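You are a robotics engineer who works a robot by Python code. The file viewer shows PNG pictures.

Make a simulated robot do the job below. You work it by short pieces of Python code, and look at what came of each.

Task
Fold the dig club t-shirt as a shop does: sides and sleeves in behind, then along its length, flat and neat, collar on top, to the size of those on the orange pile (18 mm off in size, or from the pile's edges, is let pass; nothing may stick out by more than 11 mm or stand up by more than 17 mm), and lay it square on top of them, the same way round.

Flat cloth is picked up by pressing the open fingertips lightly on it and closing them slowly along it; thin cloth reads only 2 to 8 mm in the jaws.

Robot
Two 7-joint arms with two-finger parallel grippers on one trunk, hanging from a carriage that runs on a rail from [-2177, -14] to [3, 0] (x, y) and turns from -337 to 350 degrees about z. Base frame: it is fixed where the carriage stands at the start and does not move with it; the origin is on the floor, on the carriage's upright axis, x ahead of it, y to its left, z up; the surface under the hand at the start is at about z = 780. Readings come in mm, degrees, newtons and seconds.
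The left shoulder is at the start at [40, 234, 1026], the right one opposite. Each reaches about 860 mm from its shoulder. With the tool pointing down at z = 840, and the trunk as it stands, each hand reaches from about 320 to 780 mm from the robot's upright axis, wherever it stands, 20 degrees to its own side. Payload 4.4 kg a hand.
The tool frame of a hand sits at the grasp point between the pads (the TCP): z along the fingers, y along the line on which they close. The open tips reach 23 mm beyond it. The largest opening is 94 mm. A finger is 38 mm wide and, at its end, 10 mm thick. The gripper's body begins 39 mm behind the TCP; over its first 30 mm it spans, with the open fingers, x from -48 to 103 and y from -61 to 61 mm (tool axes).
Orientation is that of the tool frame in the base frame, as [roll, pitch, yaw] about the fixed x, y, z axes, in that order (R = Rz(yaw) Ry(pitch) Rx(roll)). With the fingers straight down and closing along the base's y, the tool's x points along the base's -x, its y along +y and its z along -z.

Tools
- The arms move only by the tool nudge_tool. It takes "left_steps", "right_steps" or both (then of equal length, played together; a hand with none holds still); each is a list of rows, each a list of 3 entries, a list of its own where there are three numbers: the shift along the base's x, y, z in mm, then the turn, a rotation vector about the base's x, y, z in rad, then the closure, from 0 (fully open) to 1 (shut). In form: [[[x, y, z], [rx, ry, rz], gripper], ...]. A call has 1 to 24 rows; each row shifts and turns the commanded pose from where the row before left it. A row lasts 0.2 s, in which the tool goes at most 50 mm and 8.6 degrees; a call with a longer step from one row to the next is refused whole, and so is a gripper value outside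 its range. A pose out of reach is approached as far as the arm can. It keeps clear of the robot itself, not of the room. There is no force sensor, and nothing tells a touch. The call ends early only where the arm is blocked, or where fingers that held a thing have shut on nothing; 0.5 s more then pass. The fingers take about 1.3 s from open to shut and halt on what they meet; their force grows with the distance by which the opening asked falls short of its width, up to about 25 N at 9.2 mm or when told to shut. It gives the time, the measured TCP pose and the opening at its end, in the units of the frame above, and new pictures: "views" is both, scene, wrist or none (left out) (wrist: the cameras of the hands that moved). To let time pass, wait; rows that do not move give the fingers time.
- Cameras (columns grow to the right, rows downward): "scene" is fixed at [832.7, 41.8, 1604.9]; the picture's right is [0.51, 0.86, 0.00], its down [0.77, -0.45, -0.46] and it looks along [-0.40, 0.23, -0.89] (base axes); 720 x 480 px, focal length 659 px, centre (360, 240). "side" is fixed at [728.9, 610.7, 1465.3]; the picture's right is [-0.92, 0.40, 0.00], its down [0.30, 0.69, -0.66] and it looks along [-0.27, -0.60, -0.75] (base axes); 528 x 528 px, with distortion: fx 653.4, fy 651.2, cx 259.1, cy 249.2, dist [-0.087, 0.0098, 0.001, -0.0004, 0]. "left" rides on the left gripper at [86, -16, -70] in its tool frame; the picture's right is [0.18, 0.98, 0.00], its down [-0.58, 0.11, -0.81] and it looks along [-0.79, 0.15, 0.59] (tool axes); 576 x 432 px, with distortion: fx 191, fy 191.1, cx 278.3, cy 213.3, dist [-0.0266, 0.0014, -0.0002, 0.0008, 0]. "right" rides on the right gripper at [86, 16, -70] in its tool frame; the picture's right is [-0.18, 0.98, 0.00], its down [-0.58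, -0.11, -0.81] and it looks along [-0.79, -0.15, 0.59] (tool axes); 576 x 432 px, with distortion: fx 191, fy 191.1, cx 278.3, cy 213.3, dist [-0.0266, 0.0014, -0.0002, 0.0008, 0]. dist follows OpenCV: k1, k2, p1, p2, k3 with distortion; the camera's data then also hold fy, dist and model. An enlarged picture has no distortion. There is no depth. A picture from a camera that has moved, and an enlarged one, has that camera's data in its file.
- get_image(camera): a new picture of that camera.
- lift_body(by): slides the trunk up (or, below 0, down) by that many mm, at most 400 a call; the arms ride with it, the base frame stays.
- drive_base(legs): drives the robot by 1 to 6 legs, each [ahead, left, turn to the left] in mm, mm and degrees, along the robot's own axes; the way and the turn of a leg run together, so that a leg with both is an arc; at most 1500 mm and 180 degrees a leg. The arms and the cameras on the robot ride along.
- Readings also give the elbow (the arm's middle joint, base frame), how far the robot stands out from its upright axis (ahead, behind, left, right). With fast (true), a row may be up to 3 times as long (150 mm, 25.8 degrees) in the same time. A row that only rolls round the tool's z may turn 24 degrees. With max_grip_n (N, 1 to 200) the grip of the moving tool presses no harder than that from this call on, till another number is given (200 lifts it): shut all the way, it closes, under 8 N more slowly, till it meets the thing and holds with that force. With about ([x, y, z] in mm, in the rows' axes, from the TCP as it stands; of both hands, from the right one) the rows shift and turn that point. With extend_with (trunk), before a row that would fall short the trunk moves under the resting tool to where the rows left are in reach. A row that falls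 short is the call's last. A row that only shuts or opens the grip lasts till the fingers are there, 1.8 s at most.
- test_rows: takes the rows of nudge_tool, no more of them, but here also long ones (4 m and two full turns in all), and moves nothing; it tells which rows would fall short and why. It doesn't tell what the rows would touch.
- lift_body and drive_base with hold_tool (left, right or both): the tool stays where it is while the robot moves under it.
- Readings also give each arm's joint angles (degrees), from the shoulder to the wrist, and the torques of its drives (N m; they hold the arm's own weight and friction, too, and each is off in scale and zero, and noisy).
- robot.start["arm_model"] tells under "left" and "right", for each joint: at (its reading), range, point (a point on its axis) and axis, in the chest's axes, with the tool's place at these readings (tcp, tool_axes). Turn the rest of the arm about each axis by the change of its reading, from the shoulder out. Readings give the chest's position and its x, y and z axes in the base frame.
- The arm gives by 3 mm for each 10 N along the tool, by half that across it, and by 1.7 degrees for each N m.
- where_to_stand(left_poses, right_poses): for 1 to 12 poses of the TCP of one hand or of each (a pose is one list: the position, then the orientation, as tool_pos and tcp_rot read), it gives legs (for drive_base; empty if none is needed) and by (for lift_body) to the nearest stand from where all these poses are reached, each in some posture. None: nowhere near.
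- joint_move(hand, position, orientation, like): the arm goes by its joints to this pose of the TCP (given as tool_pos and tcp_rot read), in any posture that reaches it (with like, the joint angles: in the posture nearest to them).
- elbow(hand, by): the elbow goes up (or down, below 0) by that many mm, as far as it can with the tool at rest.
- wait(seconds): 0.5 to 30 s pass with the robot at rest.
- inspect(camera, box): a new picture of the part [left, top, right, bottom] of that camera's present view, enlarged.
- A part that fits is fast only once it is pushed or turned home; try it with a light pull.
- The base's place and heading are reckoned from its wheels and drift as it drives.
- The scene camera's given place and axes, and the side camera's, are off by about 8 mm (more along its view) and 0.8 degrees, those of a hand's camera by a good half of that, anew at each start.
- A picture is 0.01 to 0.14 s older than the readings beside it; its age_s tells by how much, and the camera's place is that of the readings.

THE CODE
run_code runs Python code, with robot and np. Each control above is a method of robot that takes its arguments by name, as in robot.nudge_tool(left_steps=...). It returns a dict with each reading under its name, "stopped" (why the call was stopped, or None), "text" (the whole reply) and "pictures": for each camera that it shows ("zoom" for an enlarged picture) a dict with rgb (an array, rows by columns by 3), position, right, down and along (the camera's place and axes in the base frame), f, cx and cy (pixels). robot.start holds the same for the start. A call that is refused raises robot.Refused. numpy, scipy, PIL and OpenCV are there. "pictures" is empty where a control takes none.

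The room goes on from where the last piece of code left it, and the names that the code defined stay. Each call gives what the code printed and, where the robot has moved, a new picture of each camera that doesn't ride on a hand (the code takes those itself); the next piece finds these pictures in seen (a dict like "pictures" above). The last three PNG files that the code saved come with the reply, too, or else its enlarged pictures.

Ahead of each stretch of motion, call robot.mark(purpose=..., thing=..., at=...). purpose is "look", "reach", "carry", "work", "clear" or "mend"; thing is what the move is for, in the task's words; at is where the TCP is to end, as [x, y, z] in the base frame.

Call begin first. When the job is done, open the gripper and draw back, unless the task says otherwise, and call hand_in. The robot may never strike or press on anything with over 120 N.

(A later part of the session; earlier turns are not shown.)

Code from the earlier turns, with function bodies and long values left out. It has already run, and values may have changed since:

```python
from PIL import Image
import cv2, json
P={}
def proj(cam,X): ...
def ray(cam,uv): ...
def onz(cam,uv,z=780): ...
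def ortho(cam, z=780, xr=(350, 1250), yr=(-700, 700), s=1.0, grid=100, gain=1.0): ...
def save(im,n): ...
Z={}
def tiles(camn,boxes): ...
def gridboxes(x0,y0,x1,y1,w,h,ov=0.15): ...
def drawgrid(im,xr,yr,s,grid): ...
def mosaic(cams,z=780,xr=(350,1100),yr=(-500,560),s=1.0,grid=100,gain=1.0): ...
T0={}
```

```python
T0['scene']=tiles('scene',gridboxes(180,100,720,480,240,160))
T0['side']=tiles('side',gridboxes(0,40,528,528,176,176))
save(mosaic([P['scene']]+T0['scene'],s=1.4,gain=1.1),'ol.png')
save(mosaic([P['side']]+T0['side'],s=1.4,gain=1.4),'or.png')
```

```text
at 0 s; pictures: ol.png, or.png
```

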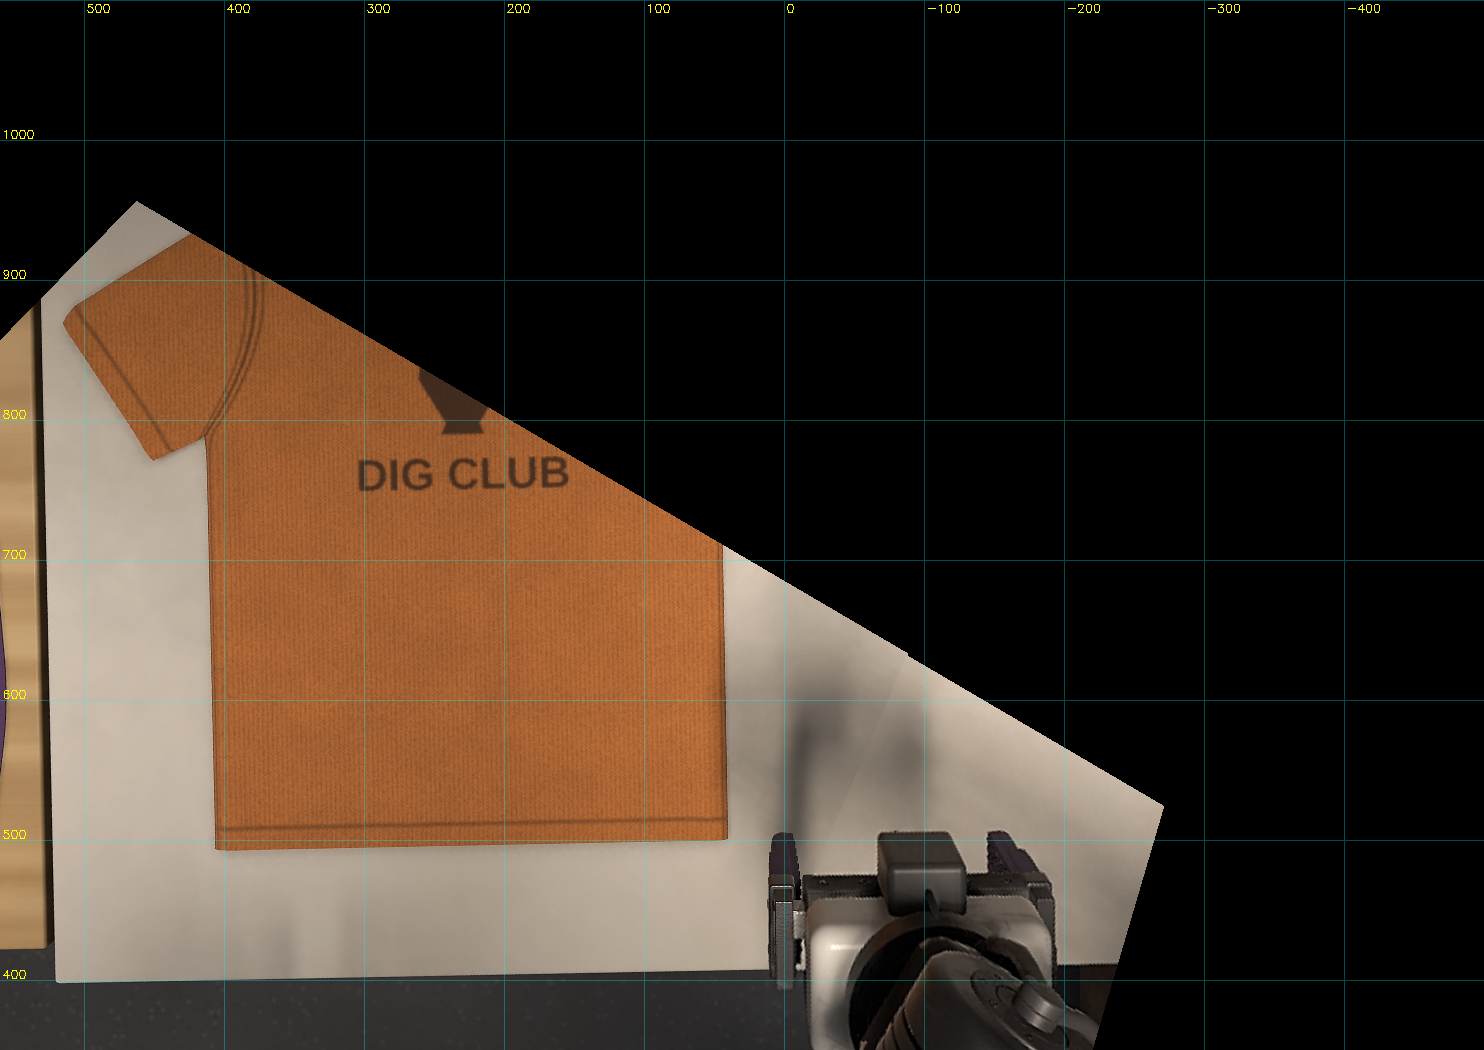

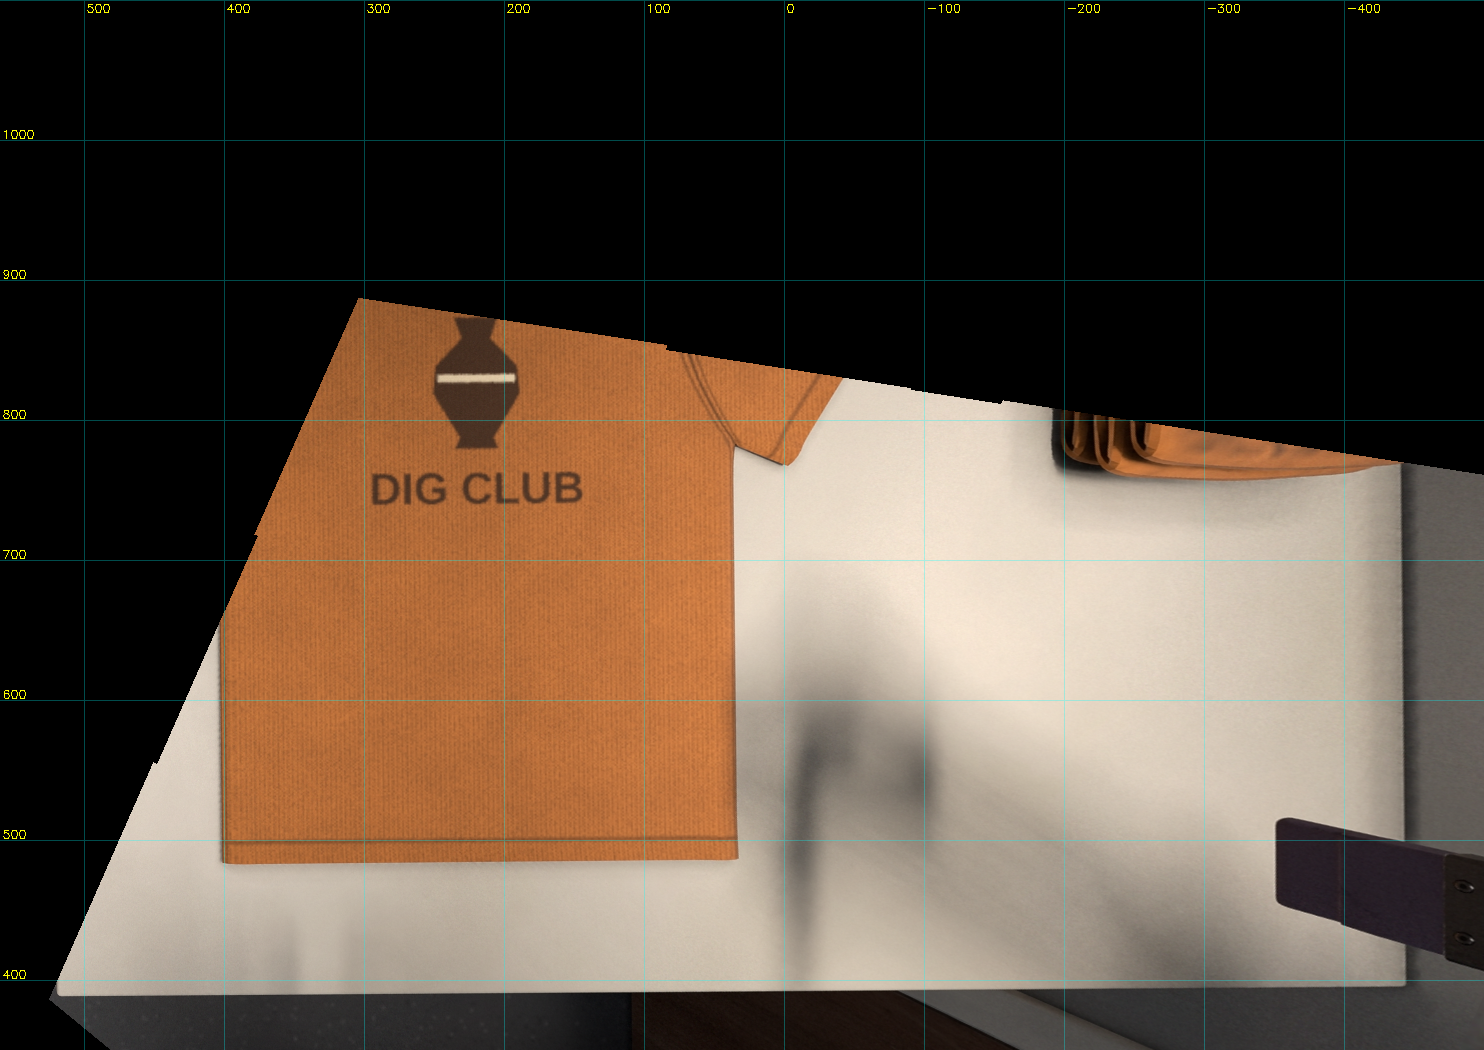

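```python
from scipy.spatial.transform import Rotation as Rot
from scipy.optimize import least_squares
obs_px={
'left':dict(hemL=(230,873),hemR=(742,868),tNL=(69,1008),sLl=(176,482),sLt=(89,348),aL=(226,464),DT=(379,485),DB=(379,516),vBL=(462,459),vBR=(505,459),vTL=(462,329),bL=(444,390),bR=(522,388)),
'right':dict(sLl=(165,465),sLt=(72,329),aL=(215,445),DT=(366,468),DB=(366,499),vBL=(449,442),vBR=(492,441),vTL=(448,310),bL=(431,371),bR=(509,369),aR=(733,439),sRl=(783,458),sRt=(870,317),tFL=(53,57)),
'scene':dict(hemL=(216,850),hemR=(728,839),tNL=(56,982),sLl=(153,460),sLt=(63,323),aL=(205,437),DT=(359,460),DB=(360,491),vBL=(441,434),vBR=(484,433)),
'side':dict(hemL=(221,863),hemR=(738,858),tNL=(58,995),DT=(372,474),DB=(373,505),vBL=(455,448),vBR=(497,448),vTL=(454,318),bL=(437,378),bR=(515,377),aR=(734,445),sRl=(787,465),tNR=(1406,985))}
def o2w(c,r,s=1.4,x1=1100,y1=560,z=780): return np.array([x1-r/s,y1-c/s,z])
OBS=[]  # (camname, nominal cam dict, feature, unit ray in camera axes)
def camR(cam):
    R=np.stack([cam['right'],cam['down'],cam['along']],1); U,_,Vt=np.linalg.svd(R); return U@Vt
def addobs(cn,cam,name,W,sig=0.0012):
    d=camR(cam).T@(W-cam['position']); OBS.append((cn,{k:v for k,v in cam.items() if k!='rgb'},name,d/np.linalg.norm(d),sig))
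for cn in obs_px:
    for k,(c,r) in obs_px[cn].items(): addobs(cn,P[cn],k,o2w(c,r))
CN=['left','right','scene','side']
CAL={c:np.zeros(6) for c in CN}
def fix(cn,cam,cal=None):
    cal=CAL[cn] if cal is None else cal
    R=camR(cam); R2=R@Rot.from_rotvec(cal[3:]).as_matrix()
    o=dict(cam); o['position']=np.asarray(cam['position'])+R@cal[:3]; o['right'],o['down'],o['along']=R2.T
    return o
def BA(ztp=780,zts=3,free3d=()):
    names=sorted({o[2] for o in OBS})
    init={}
    for cn,cam,n,d,s in OBS:
        dw=camR(cam)@d; init[n]=cam['position']+dw*((830 if n.startswith('p') else 780)-cam['position'][2])/dw[2]
    x0=np.concatenate([np.zeros(24),[ztp,3]]+[init[n] for n in names])
    def f(x):
        res=[]
        for i,c in enumerate(CN):
            sp,sr=(2.6,np.radians(.3)) if c in('left','right') else (5,np.radians(.5))
            res+=list(x[6*i:6*i+3]/sp)+list(x[6*i+3:6*i+6]/sr)
        zt,th=x[24:26]; res+=[(zt-ztp)/zts,(th-3)/1.]
        pts={n:x[26+3*j:29+3*j] for j,n in enumerate(names)}
        for n in names:
            if n.startswith('p') or n.startswith('w'): continue
            res.append((pts[n][2]-zt-(0 if n.startswith('t') else th))/0.4)
        if 'tNL' in pts and 'tNR' in pts: res.append((pts['tNL'][0]-pts['tNR'][0])/6)
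        for cn,cam,n,d,s in OBS:
            i=CN.index(cn); R=camR(cam); pos=cam['position']+R@x[6*i:6*i+3]; R2=R@Rot.from_rotvec(x[6*i+3:6*i+6]).as_matrix()
            e=R2.T@(pts[n]-pos); e/=np.linalg.norm(e); res+=list((e-d)/s)
        return np.array(res)
    sol=least_squares(f,x0,loss='soft_l1')
    for i,c in enumerate(CN): CAL[c]=sol.x[6*i:6*i+6]; print(c,CAL[c][:3].round(1),np.degrees(CAL[c][3:]).round(2))
    print('zt,th',sol.x[24:26].round(1),'cost',sol.cost)
    return {n:sol.x[26+3*j:29+3*j] for j,n in enumerate(names)}
F=BA()
for n in F: print(n,F[n].round(1))
def tri(pairs):
    A=np.zeros((3,3));b=np.zeros(3);L=[]
    for cam,uv in pairs:
        d=ray(cam,uv)[0];M=np.eye(3)-np.outer(d,d);A+=M;b+=M@cam['position'];L.append((M,cam['position']))
    X=np.linalg.solve(A,b); return X,[round(float(np.linalg.norm(M@(X-p))),1) for M,p in L]
rp,lp,sp=fix('right',Z['rp']),fix('left',Z['lp']),fix('side',Z['sp'])
for nm,pr in dict(topNL=[(rp,(606,247)),(lp,(275,305)),(sp,(90,540))],midNL=[(rp,(603,187)),(lp,(300,237)),(sp,(155,604))],topFL=[(rp,(806,566)),(lp,(732,605))],midFL=[(rp,(811,516)),(lp,(757,557))],neckL=[(rp,(742,597)),(lp,(667,624))],neckR=[(rp,(520,616)),(lp,(383,604))]).items():
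    X,e=tri([(c,np.array(u)/1.6) for c,u in pr]); print(nm,X.round(1),e)
```

```text
left [2.2 5.7 3.1] [-0.04  0.26  0.05]
right [-2.2 -0.9 -1.4] [0.35 0.11 0.07]
scene [-4.3  0.1  1.8] [ 0.56 -0.4   0.7 ]
side [ 0.5 -1.1  0.4] [ 0.03  0.08 -0.11]
zt,th [779.3   3.3] cost 13.947421569310473
DB [737.  294.9 782.7]
DT [759.  295.1 782.7]
aL [775.8 404.2 782.3]
aR [779.3  35.5 782.5]
bL [827.2 248.9 782.6]
bR [828.2 193.4 782.7]
hemL [481.8 400.9 782.6]
hemR [486.   35.3 782.6]
sLl [761.5 440.  782.6]
sLt [857.6 503.2 782.6]
sRl [ 7.656e+02 -1.000e-01  7.826e+02]
sRt [864.4 -61.3 782.6]
tFL [1053.8  521.   779.3]
tNL [385.5 517.7 779.2]
tNR [ 393.4 -447.5  779.3]
vBL [777.3 236.2 782.7]
vBR [777.7 205.7 782.7]
vTL [870.1 236.5 782.7]
topNL [ 771.8 -191.   835.9] [2.4, 2.2, 0.8]
midNL [ 764.5 -192.8  814.9] [1.8, 1.6, 1.0]
topFL [ 984.  -185.1  828.5] [1.6, 1.6]
midFL [ 975.6 -181.6  808.2] [1.1, 1.1]
neckL [1005.1 -221.4  829.6] [1.1, 1.1]
neckR [1011.4 -334.9  826.1] [0.2, 0.2]
at 0 s; pictures: none, as the robot has not moved
```

```python
Lc=[fix('left',c) for c in [P['left']]+T0['left']+[Z['lp']]]; Rc=[fix('right',c) for c in [P['right']]+T0['right']+[Z['rp']]]; Sc=[fix('side',c) for c in [P['side']]+T0['side']+[Z['sp']]]
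kw=dict(z=832,xr=(720,1060),yr=(-430,-140),s=2,grid=50,gain=1.5)
save(np.hstack([mosaic(Lc,**kw),mosaic(Rc,**kw),mosaic(Sc,**kw)]),'a.png')
g=lambda im,gam=0.5:(255*(im/255.)**gam).astype(np.uint8)
save(np.hstack([cv2.resize(g(P['side']['rgb']),(864,864)),cv2.resize(g(P['scene']['rgb']),(1296,864))]),'b.png')
save(np.hstack([cv2.resize(g(P[c]['rgb'][::-1,::-1]),(960,720)) for c in ('left','right')]),'c.png')
```

```text
at 0 s; pictures: a.png, c.png
```

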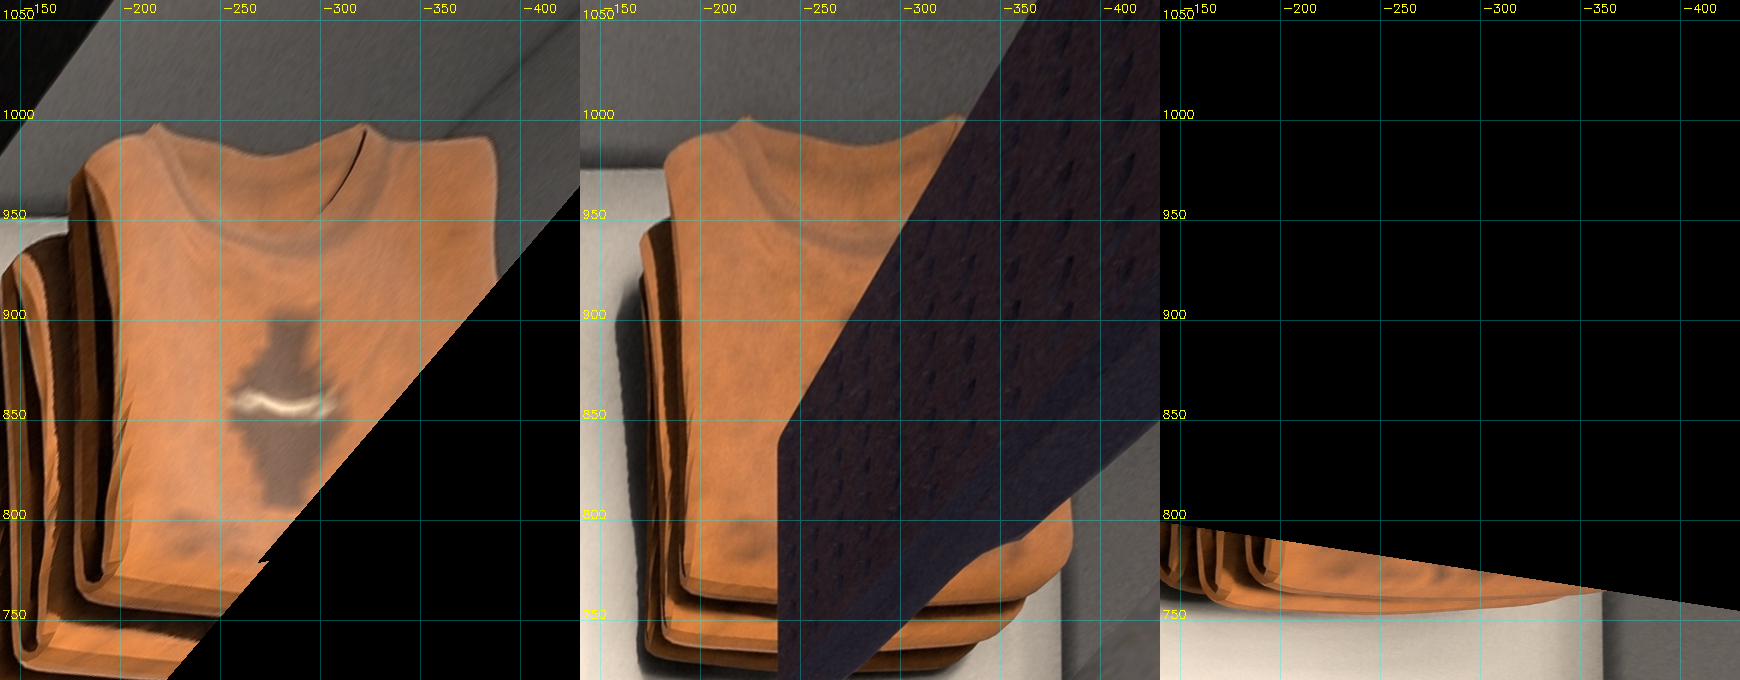

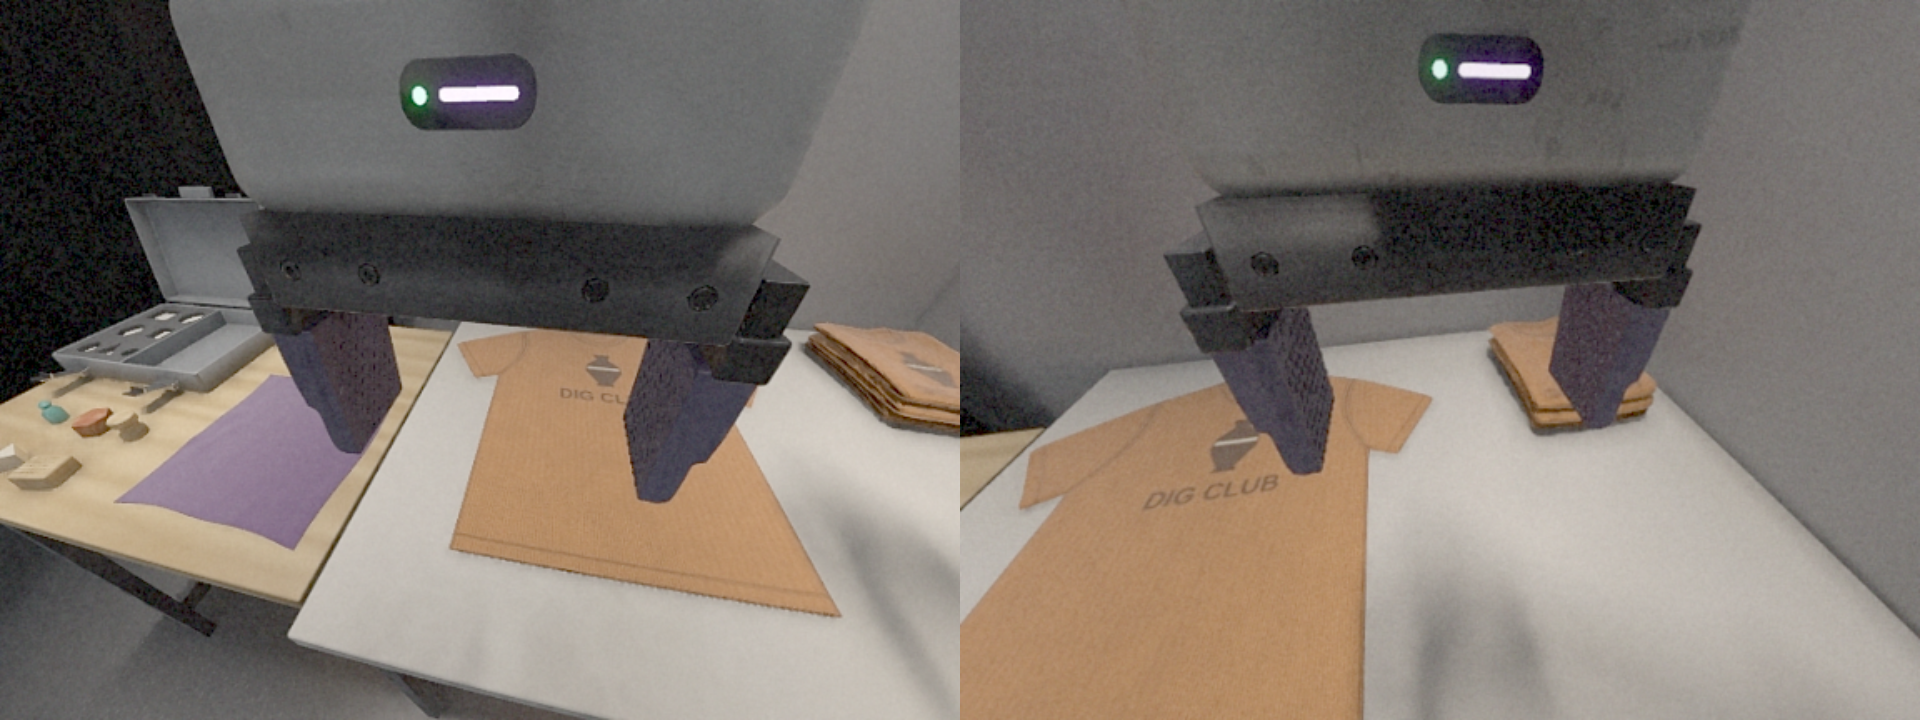

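```python
AM=robot.start['arm_model']
def fk(side,q):
    m=AM[side]; R=np.eye(3); t=np.zeros(3); pts=[];axs=[]
    for i in range(7):
        a=np.array(m['axis'][i]);a/=np.linalg.norm(a);p=np.array(m['point'][i])
        pts.append(R@p+t);axs.append(R@a)
        Ri=Rot.from_rotvec(a*np.radians(q[i]-m['at'][i])).as_matrix()
        t=R@(p-Ri@p)+t; R=R@Ri
    return R@np.array(m['tcp'])+t, R@np.array(m['tool_axes']).T, np.array(pts),np.array(axs)
def Rz(d): return Rot.from_euler('z',d,degrees=True).as_matrix()
def Ry(d): return Rot.from_euler('y',d,degrees=True).as_matrix()
def Rx(d): return Rot.from_euler('x',d,degrees=True).as_matrix()
R0=np.diag([-1.,1,-1])
def ik(side,p,R,psi=0,zc=1026,q0=None,xb=0,wreg=0.02):
    C=Rz(psi); o=np.array([xb,0,zc]); pc=C.T@(np.array(p,float)-o); Rc_=C.T@R
    rg=np.array(AM[side]['range']); q0=np.clip(np.array(AM[side]['at'] if q0 is None else q0,float),rg[:,0]+2.1,rg[:,1]-2.1)
    def f(q):
        a,b,_,_=fk(side,q)
        return np.concatenate([a-pc,np.degrees(Rot.from_matrix(b@Rc_.T).as_rotvec())*3,wreg*(q-q0)])
    s=least_squares(f,q0,bounds=(rg[:,0]+2,rg[:,1]-2))
    a,b,pts,_=fk(side,s.x)
    return s.x,np.linalg.norm(s.fun[:6]),(C@pts.T).T+o
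for psi in (10,15,20):
    print('psi',psi)
    qr=[100,20,-90,40,100,-90,-140]
    for nm,side,p,R,q0 in [('near','left',(507,117,803),R0,None),('pulled','left',(330,125,825),R0,None),
        ('far','right',(760,60,803),Rz(172)@R0,qr),('far t12','right',(760,60,803),Ry(-12)@Rz(172)@R0,qr),
        ('hangL','left',(440,367,1185),Rz(-90)@R0,None),('hangR','right',(440,-67,1185),Rz(90)@R0,qr),
        ('revL','left',(650,367,990),Rz(-90)@R0,None),('revR','right',(650,-67,990),Rz(90)@R0,qr),
        ('endL','left',(450,367,810),Ry(-35)@Rz(-90)@R0,None),('endR','right',(450,-67,810),Ry(-35)@Rz(90)@R0,qr)]:
        q,e,pts=ik(side,p,R,psi,1026,q0); print(' ',nm,q.round(0),round(e,1),'elbow',pts[3].round(0))
```

```text
psi 10
  near [ 101.   16. -115.   94.  100.  -68.   64.] 0.0 elbow [ 344.  375. 1082.]
  pulled [ 104.   26. -112.  131.   89.  -70.   93.] 0.0 elbow [ 312.  432. 1099.]
  far [  85.   -8.  -95.   10.   93.  -79. -144.] 26.6 elbow [426. -80. 994.]
  far t12 [  85.   -9.  -98.   10.   90.  -73. -142.] 4.4 elbow [423. -74. 991.]
  hangL [ 130.   44.  -97.   85.  117. -113.  -56.] 0.0 elbow [ 181.  511. 1209.]
  hangR [ 144.   32. -110.   98.  135.  -96.  -20.] 0.0 elbow [ 311. -362. 1288.]
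  revL [ 107.   20. -108.   42.  110.  -94.  -80.] 0.1 elbow [ 326.  396. 1121.]
  revR [ 108.   27. -100.   72.  105.  -93.  -37.] 0.0 elbow [ 432. -310. 1125.]
  endL [ 113.   58. -134.  123.   49.  -47.  -16.] 0.0 elbow [ 152.  575. 1090.]
  endR [  51.   36.  -64.  135.   30. -111.   -7.] 0.0 elbow [ 367. -376.  837.]
psi 15
  near [ 100.   10. -114.   89.  101.  -69.   60.] 0.0 elbow [ 327.  366. 1078.]
  pulled [ 104.   21. -111.  127.   91.  -69.   89.] 0.0 elbow [ 292.  429. 1101.]
  far [  85.   -3.  -95.   10.   94.  -82. -144.] 11.5 elbow [445. -72. 994.]
  far t12 [  87.    7.  -99.   34.   88.  -73. -128.] 0.0 elbow [ 465. -132. 1002.]
  hangL [ 127.   37.  -96.   80.  117. -111.  -59.] 0.0 elbow [ 171.  498. 1216.]
  hangR [ 146.   38. -111.  102.  135.  -98.  -16.] 0.0 elbow [ 330. -368. 1280.]
  revL [ 104.    8. -109.   26.  111.  -95.  -88.] 0.1 elbow [ 326.  351. 1109.]
  revR [ 109.   35. -100.   78.  105.  -94.  -33.] 0.0 elbow [ 447. -321. 1123.]
  endL [ 110.   50. -131.  119.   51.  -44.  -16.] 0.0 elbow [ 147.  565. 1097.]
  endR [  50.   42.  -64.  139.   31. -112.   -2.] 0.0 elbow [ 388. -379.  848.]
psi 20
  near [  99.    3. -113.   83.  102.  -69.   56.] 0.0 elbow [ 310.  354. 1074.]
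  pulled [ 104.   16. -110.  123.   92.  -69.   85.] 0.0 elbow [ 272.  425. 1102.]
  far [  86.    8.  -96.   24.   95.  -84. -137.] 0.0 elbow [ 477. -102.  998.]
  far t12 [  88.   18.  -99.   47.   86.  -74. -121.] 0.0 elbow [ 490. -162. 1007.]
  hangL [ 126.   31.  -95.   75.  117. -110.  -62.] 0.0 elbow [ 161.  482. 1221.]
  hangR [ 148.   43. -111.  105.  134. -100.  -12.] 0.0 elbow [ 352. -372. 1268.]
  revL [ 102.   -4. -110.   10.  113.  -96.  -96.] 10.1 elbow [ 320.  304. 1093.]
  revR [ 109.   43. -100.   84.  104.  -95.  -30.] 0.0 elbow [ 460. -331. 1118.]
  endL [ 109.   43. -129.  115.   53.  -42.  -18.] 0.0 elbow [ 140.  554. 1101.]
  endR [  53.   49.  -67.  142.   34. -110.    5.] 1.3 elbow [ 414. -381.  875.]
at 0 s; pictures: none, as the robot has not moved
```

```python
def rpy2R(r): return Rot.from_euler('xyz',r,degrees=True).as_matrix()
LAST=[robot.start]; CMD={}; GR={'left':0.,'right':0.}
def sync(r,sides=('left','right')):
    for s in sides: CMD[s]=(np.array(r[s+'_tool_pos'],float),rpy2R(r[s+'_tcp_rot']))
def rep(r,tq=False):
    LAST[0]=r
    print('t',r['t'],'stopped',r['stopped'],'base',r.get('robot x, y, heading'),'chest',r.get('chest position'),'out',r.get('stands out'))
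    for s in ('left','right'):
        p=np.array(r[s+'_tool_pos']);R=rpy2R(r[s+'_tcp_rot'])
        print(' ',s,p,'err',(p-CMD[s][0]).round(1),'rerr',np.degrees(Rot.from_matrix(R@CMD[s][1].T).as_rotvec()).round(1),'w',r[s+'_gripper_width'],'q',np.round(r[s+'_joint angles']).astype(int).tolist(),'elb',r[s+'_elbow'])
        if tq: print('    tq',r[s+'_joint torques'])
def gw(w): return float(np.clip(1-w/94.,0,1))
def rows_from(side,poses):
    p,R=CMD[side]; rows=[]
    for (p2,R2,g) in poses:
        rows.append([[float(v) for v in (np.array(p2)-p)],[float(v) for v in Rot.from_matrix(R2@R.T).as_rotvec()],float(g)]); p,R=np.array(p2,float),R2
    return rows
def ease(n,a=0.25):
    t=(np.arange(n)+.5)/n; v=np.minimum(1,np.minimum(t,1-t)/a+0.15); s=np.cumsum(v); return s/s[-1]
def seg(side,p2,R2=None,g2=None,n=10,via=None,rv=None,start=None,a=0.25):
    p,R,g=start if start is not None else (*CMD[side],GR[side])
    R2=R if R2 is None else R2; g2=g if g2 is None else g2; p2=np.array(p2,float)
    rv=Rot.from_matrix(R2@R.T).as_rotvec() if rv is None else np.array(rv)
    out=[]
    for s in ease(n,a):
        q=p+(p2-p)*s if via is None else (1-s)**2*p+2*s*(1-s)*np.array(via,float)+s*s*p2
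        out.append((q,Rot.from_rotvec(rv*s).as_matrix()@R,g+(g2-g)*s))
    return out
def go(left=None,right=None,test=False,quiet=False,tq=False,**kw):
    a={}
    if left is not None: a['left_steps']=rows_from('left',left)
    if right is not None: a['right_steps']=rows_from('right',right)
    if test:
        print('max step',[(round(max(np.linalg.norm(x[0]) for x in v),1),round(np.degrees(max(np.linalg.norm(x[1]) for x in v)),1)) for v in a.values()])
        r=robot.test_rows(**a); print(r['text']); return r
    r=robot.nudge_tool(**a,**kw)
    for s,L in (('left',left),('right',right)):
        if L is not None: CMD[s]=(np.array(L[-1][0],float),L[-1][1]); GR[s]=L[-1][2]
    LAST[0]=r
    if not quiet: rep(r,tq)
    if r['stopped']: print(r['text'])
    return r
robot.mark(purpose='reach',thing='dig club t-shirt',at=[507,117,803])
r=robot.drive_base(legs=[[0,0,15]]); sync(r); rep(r); print(r['text'])
```

```text
t 1.4 stopped None base [1.2, -1.6, 15.5] chest [0.3, -0.3, 1025.9] out [630.0, 90.0, 630.0, 380.0]
  left [ 322.2  436.6 1054.6] err [0. 0. 0.] rerr [0. 0. 0.] w 94.1 q [136, 63, -115, 113, 115, -98, 47] elb [35.0, 583.0, 1159.0]
  right [ 565.5  106.8 1061.4] err [0. 0. 0.] rerr [0. 0. 0.] w 94.1 q [113, 15, -94, 73, 111, -98, 59] elb [447.0, -193.0, 1167.0]
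t: 1.4
left_tool_pos: [322.2, 436.6, 1054.6]
left_tcp_rot: [180.0, 0.0, -164.9]
left_gripper_width: 94.1
left_joint angles: [136.2, 62.6, -115.1, 112.7, 114.9, -97.9, 47.2]
left_joint torques: [14.47, -6.62, 7.81, -3.73, 0.02, -0.08, -0.04]
left_elbow: [35.0, 583.0, 1159.0]
right_tool_pos: [565.5, 106.8, 1061.4]
right_tcp_rot: [180.0, 0.0, -164.9]
right_gripper_width: 94.1
right_joint angles: [112.8, 15.2, -94.3, 73.2, 110.6, -98.0, 58.6]
right_joint torques: [23.08, 1.66, 8.11, -2.09, -0.12, 0.15, -0.22]
right_elbow: [447.0, -193.0, 1167.0]
trunk travel left (down, up): [-163.0, 607.0]
robot x, y, heading: [1.2, -1.6, 15.5]
stands out: [630.0, 90.0, 630.0, 380.0]
chest position: [0.3, -0.3, 1025.9]
chest axes: [[0.9654, 0.2608, 0.0002], [-0.2608, 0.9654, -0.0004], [-0.0003, 0.0003, 1.0]]
at 1 s; pictures: scene, side
```

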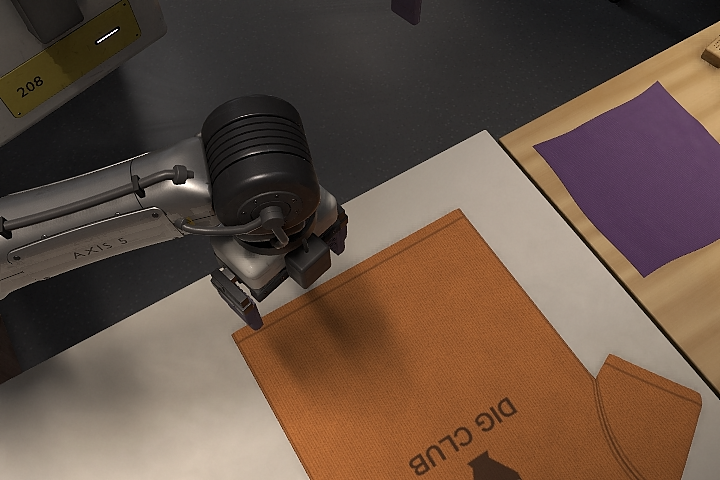

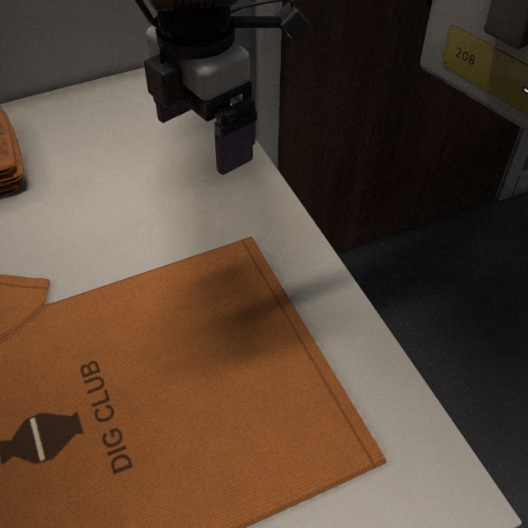

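```python
P1={c:robot.get_image(camera=c)['pictures'][c] for c in ('left','right')}
T1={'left':tiles('left',gridboxes(0,20,430,250,144,108)),'right':tiles('right',gridboxes(0,60,576,250,144,108))}
save(mosaic([fix('left',c) for c in [P1['left']]+T1['left']],s=1.4,gain=1.4,z=782.6),'ol.png')
save(mosaic([fix('right',c) for c in [P1['right']]+T1['right']],s=1.4,gain=1.4,z=782.6),'or.png')
```

```text
at 1 s; pictures: ol.png, or.png
```

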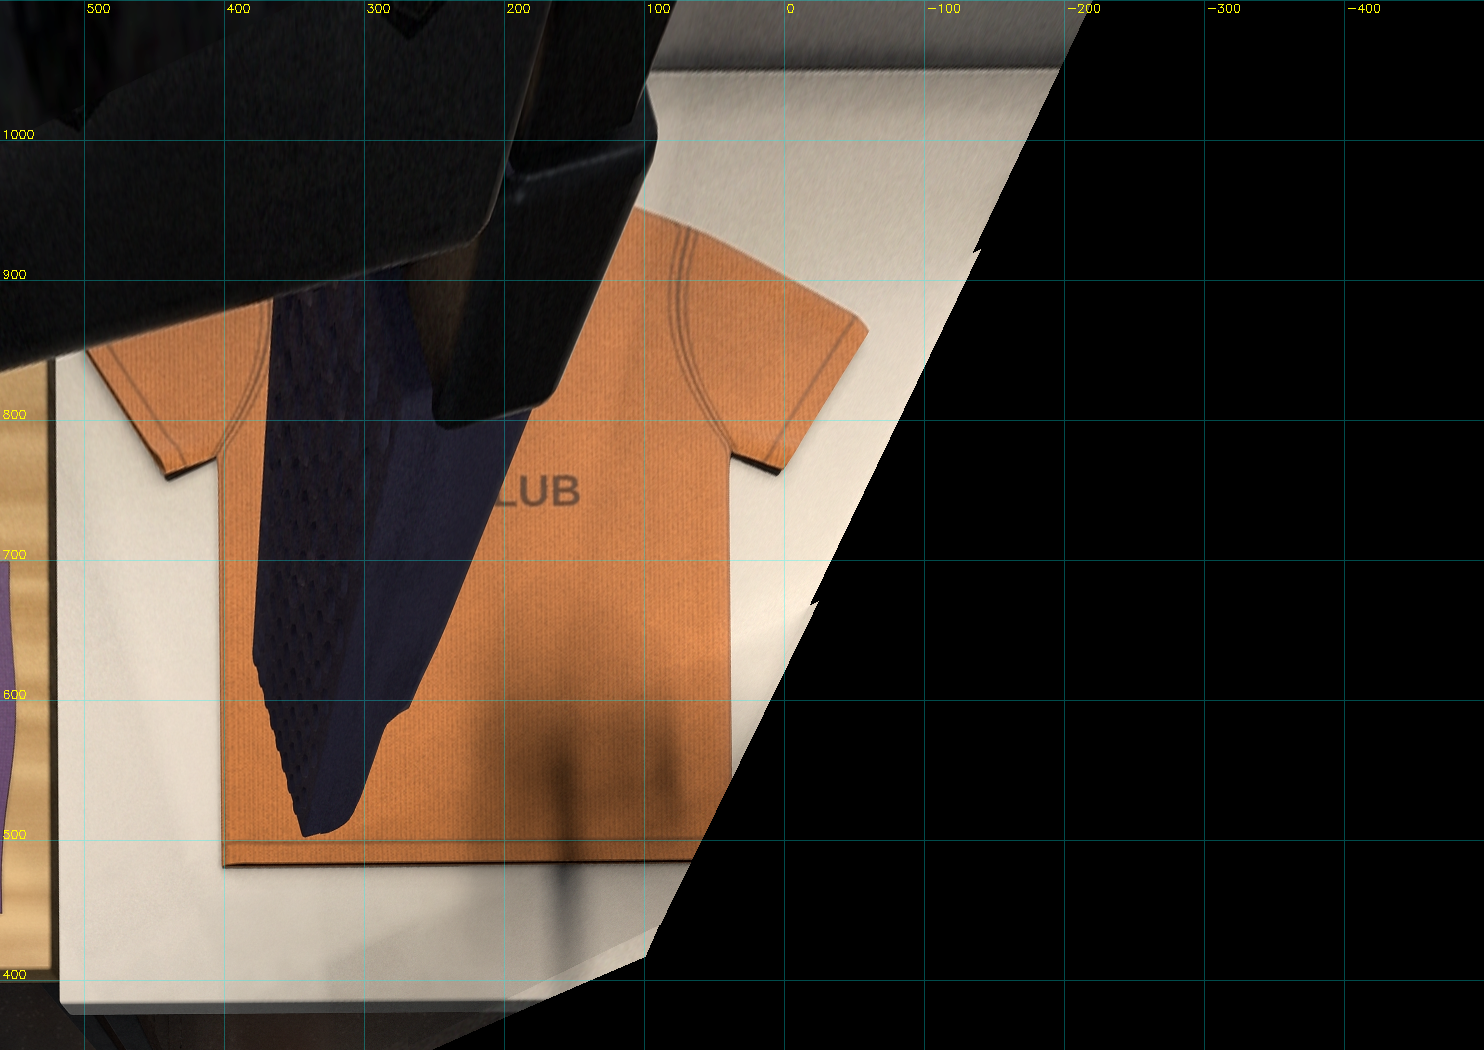

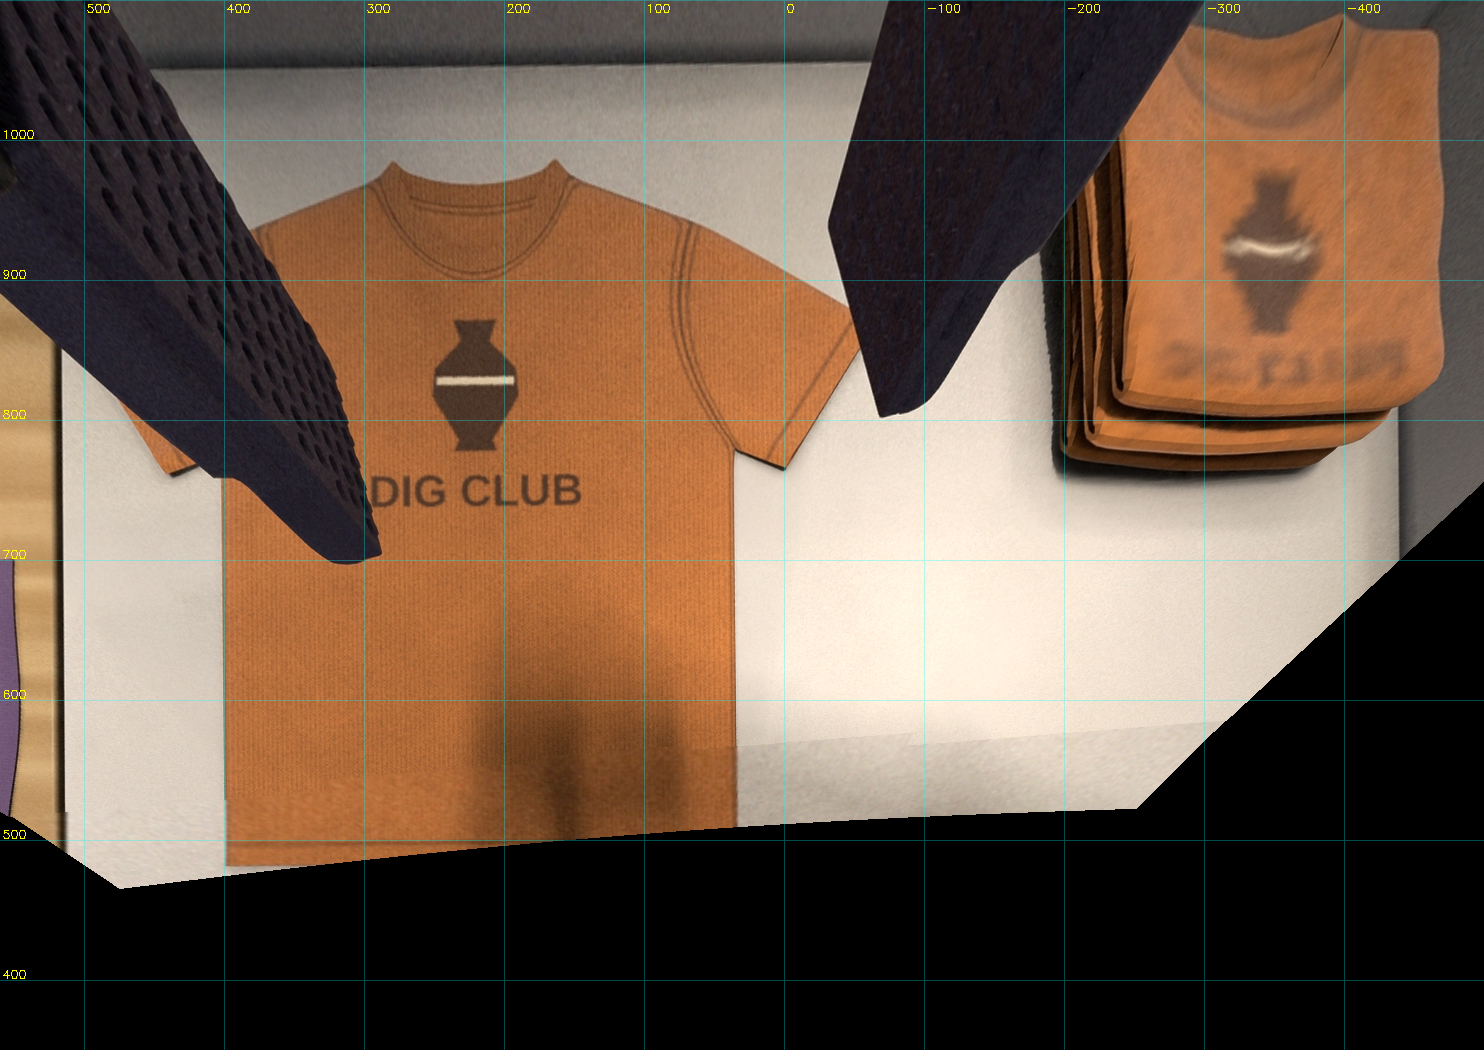

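```python
new={'right':dict(DT=(373,476),DB=(373,507),vBL=(455,450),vBR=(496,450),vTL=(454,320),bL=(437,381),bR=(514,380),aR=(735,449),sRl=(785,466),sLl=(169,474),hemL=(226,866),neckL=(393,161),neckR=(555,159),shR=(640,201),pNeckR=(1344,13),pFR=(1437,34),pBL=(1226,246),pBR=(1312,248)),
'left':dict(hemL=(223,865),tNL=(60,1003),sLl=(166,476),aL=(217,456),aR=(731,453),sRl=(781,470),sRt=(868,331))}
for cn in new:
    fc=fix(cn,P1[cn])
    for k,(c,r) in new[cn].items():
        W=o2w(c,r,z=782.6); d=camR(fc).T@(W-fc['position']); OBS.append((cn,{a:b for a,b in P1[cn].items() if a!='rgb'},k,d/np.linalg.norm(d),0.0012))
fc=fix('left',P['left'])
for k,(c,r) in dict(pNeckR=(363,124),pFR=(490,139),pBL=(232,404),pBR=(335,404)).items():
    W=o2w(c,r,2,1060,-140,832); d=camR(fc).T@(W-fc['position']); OBS.append(('left',{a:b for a,b in P['left'].items() if a!='rgb'},k,d/np.linalg.norm(d),0.002))
F=BA()
for n in F: print(n,F[n].round(1))
R1=[fix('right',c) for c in [P1['right']]+T1['right']]
Lc=[fix('left',c) for c in [P['left']]+T0['left']+[Z['lp']]]; Rc=[fix('right',c) for c in [P['right']]+T0['right']+[Z['rp']]]
kw=dict(z=832,xr=(720,1060),yr=(-430,-140),s=2,grid=50,gain=1.5)
save(np.hstack([mosaic(Lc,**kw),mosaic(Rc,**kw),mosaic(R1,**kw)]),'a.png')
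```

```text
left [1.8 5.9 2.5] [-0.04  0.28  0.01]
right [-0.1 -0.9 -0.9] [0.42 0.03 0.1 ]
scene [-3.9 -0.4  1.8] [ 0.55 -0.44  0.69]
side [-1.2 -2.   1.2] [-0.01  0.21 -0.17]
zt,th [779.5   3.7] cost 22.615227778151713
DB [736.7 294.5 783.4]
DT [758.7 294.7 783.3]
aL [775.5 404.2 782.7]
aR [778.3  36.6 783. ]
bL [826.5 248.7 783.3]
bR [827.3 193.7 783.4]
hemL [481.6 400.2 783.1]
hemR [485.8  34.9 783.2]
neckL [982.6 279.5 783.2]
neckR [983.9 164.4 783.2]
pBL [ 853.7 -249.9  836.3]
pBR [ 855.3 -304.5  834.3]
pFR [ 984.9 -380.3  834.4]
pNeckR [1011.2 -334.9  826.6]
sLl [761. 440. 783.]
sLt [857.1 502.8 783.2]
sRl [765.1   1.2 783.3]
sRt [863.2 -59.9 783.2]
shR [954.1 104.  783.2]
tFL [1052.8  520.   779.5]
tNL [385.  517.5 779.4]
tNR [ 393.  -446.   779.5]
vBL [776.9 236.  783.4]
vBR [777.1 206.1 783.4]
vTL [869.3 236.5 783.3]
at 1 s; pictures: a.png
```

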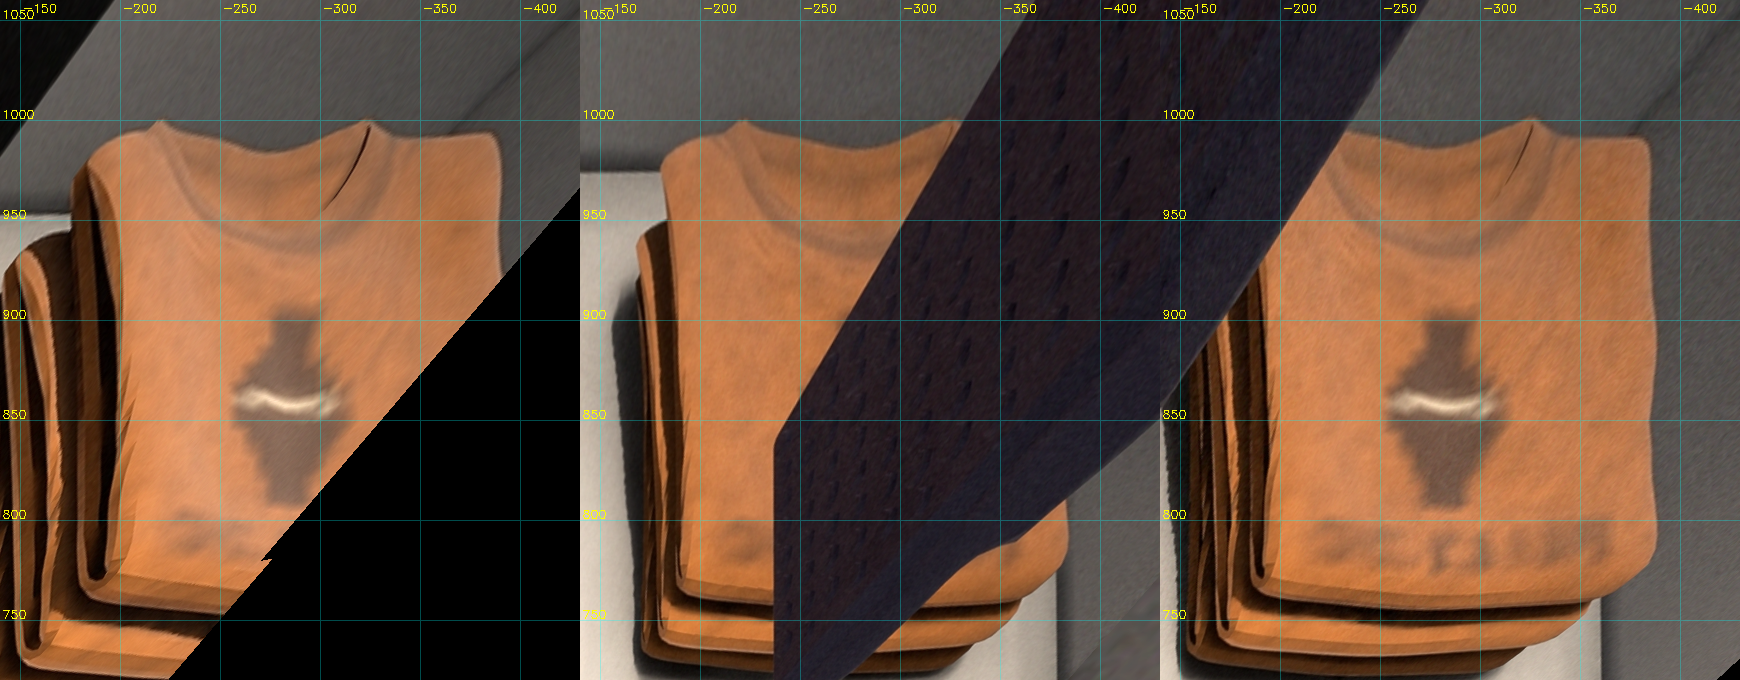

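```python
n=22
L=seg('left',[507,116.5,825],Rz(0.6)@R0,gw(50),n=n,via=[440,230,960])
Rr=seg('right',[730,10,960],Rz(172)@R0,gw(50),n=n,via=[690,20,1050],rv=[0,0,np.radians(172-15.1)],a=0.15)
Rr=[(p,R,g) for p,R,g in Rr]
go(L,Rr,test=True)
```

```text
max step [(np.float64(26.6), np.float64(0.8)), (np.float64(14.3), np.float64(8.0))]
every row is in reach
at 1 s; pictures: scene, side
```

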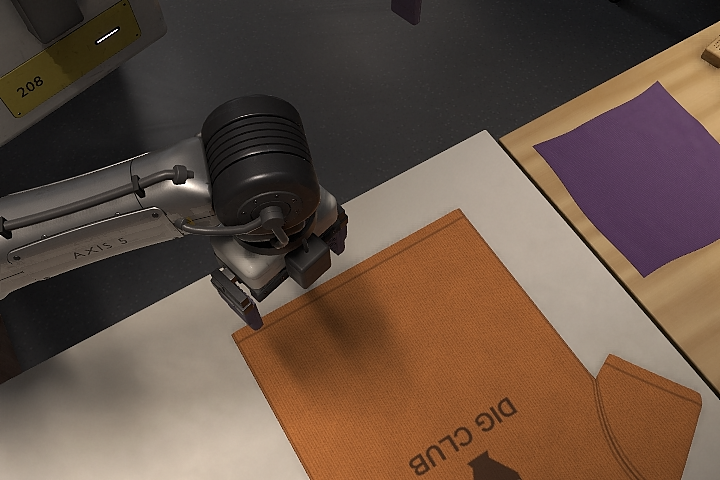

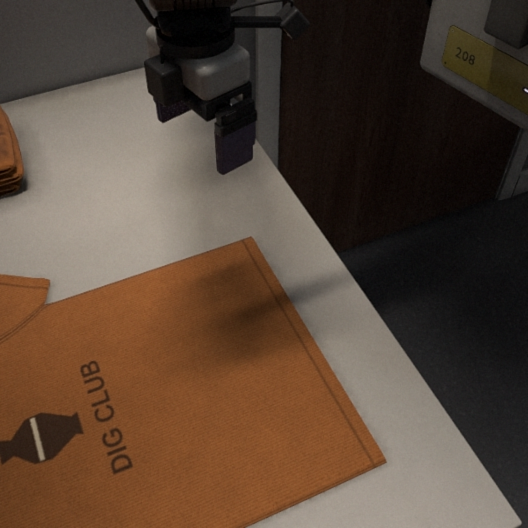

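```python
robot.mark(purpose='reach',thing='dig club t-shirt (hem, on the right fold line)',at=[507,116.5,802])
r=go(L,Rr,tq=True)
def snap(cs=('left','right')):
    return {c:robot.get_image(camera=c)['pictures'][c] for c in cs}
def handview(S,name='h.png',gam=0.7):
    save(np.hstack([cv2.resize(g(S[c]['rgb'][::-1,::-1],gam),(960,720),interpolation=cv2.INTER_CUBIC) for c in S if c in('left','right')]),name)
P2=snap(); handview(P2)
T2={'left':tiles('left',gridboxes(60,0,520,230,192,144)),'right':tiles('right',gridboxes(0,0,576,250,192,144))}
save(mosaic([fix('left',c) for c in [P2['left']]+T2['left']],s=4,gain=1.4,z=783,xr=(420,620),yr=(0,250),grid=50),'ol.png')
save(mosaic([fix('right',c) for c in [P2['right']]+T2['right']],s=1.4,gain=1.4,z=783),'or.png')
```

```text
t 6.4 stopped None base [1.1, -1.7, 15.5] chest [-0.1, -0.1, 1025.8] out [810.0, 90.0, 340.0, 370.0]
  left [506.6 117.3 824.8] err [-0.4  0.8 -0.2] rerr [ 0.1  0.  -0. ] w 49.9 q [104, 9, -115, 89, 105, -68, 60] elb [323.0, 362.0, 1101.0]
    tq [24.81, 0.61, 7.95, -2.21, 0.03, 0.05, 0.05]
  right [729.6  11.2 959.3] err [-0.4  1.2 -0.7] rerr [ 0.1 -0.   0.2] w 49.0 q [99, 15, -91, 42, 95, -97, -130] elb [470.0, -184.0, 1080.1]
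    tq [27.35, 0.45, 6.19, -0.14, -0.28, 0.0, -0.1]
at 6 s; pictures: scene, side, h.png, ol.png, or.png
```

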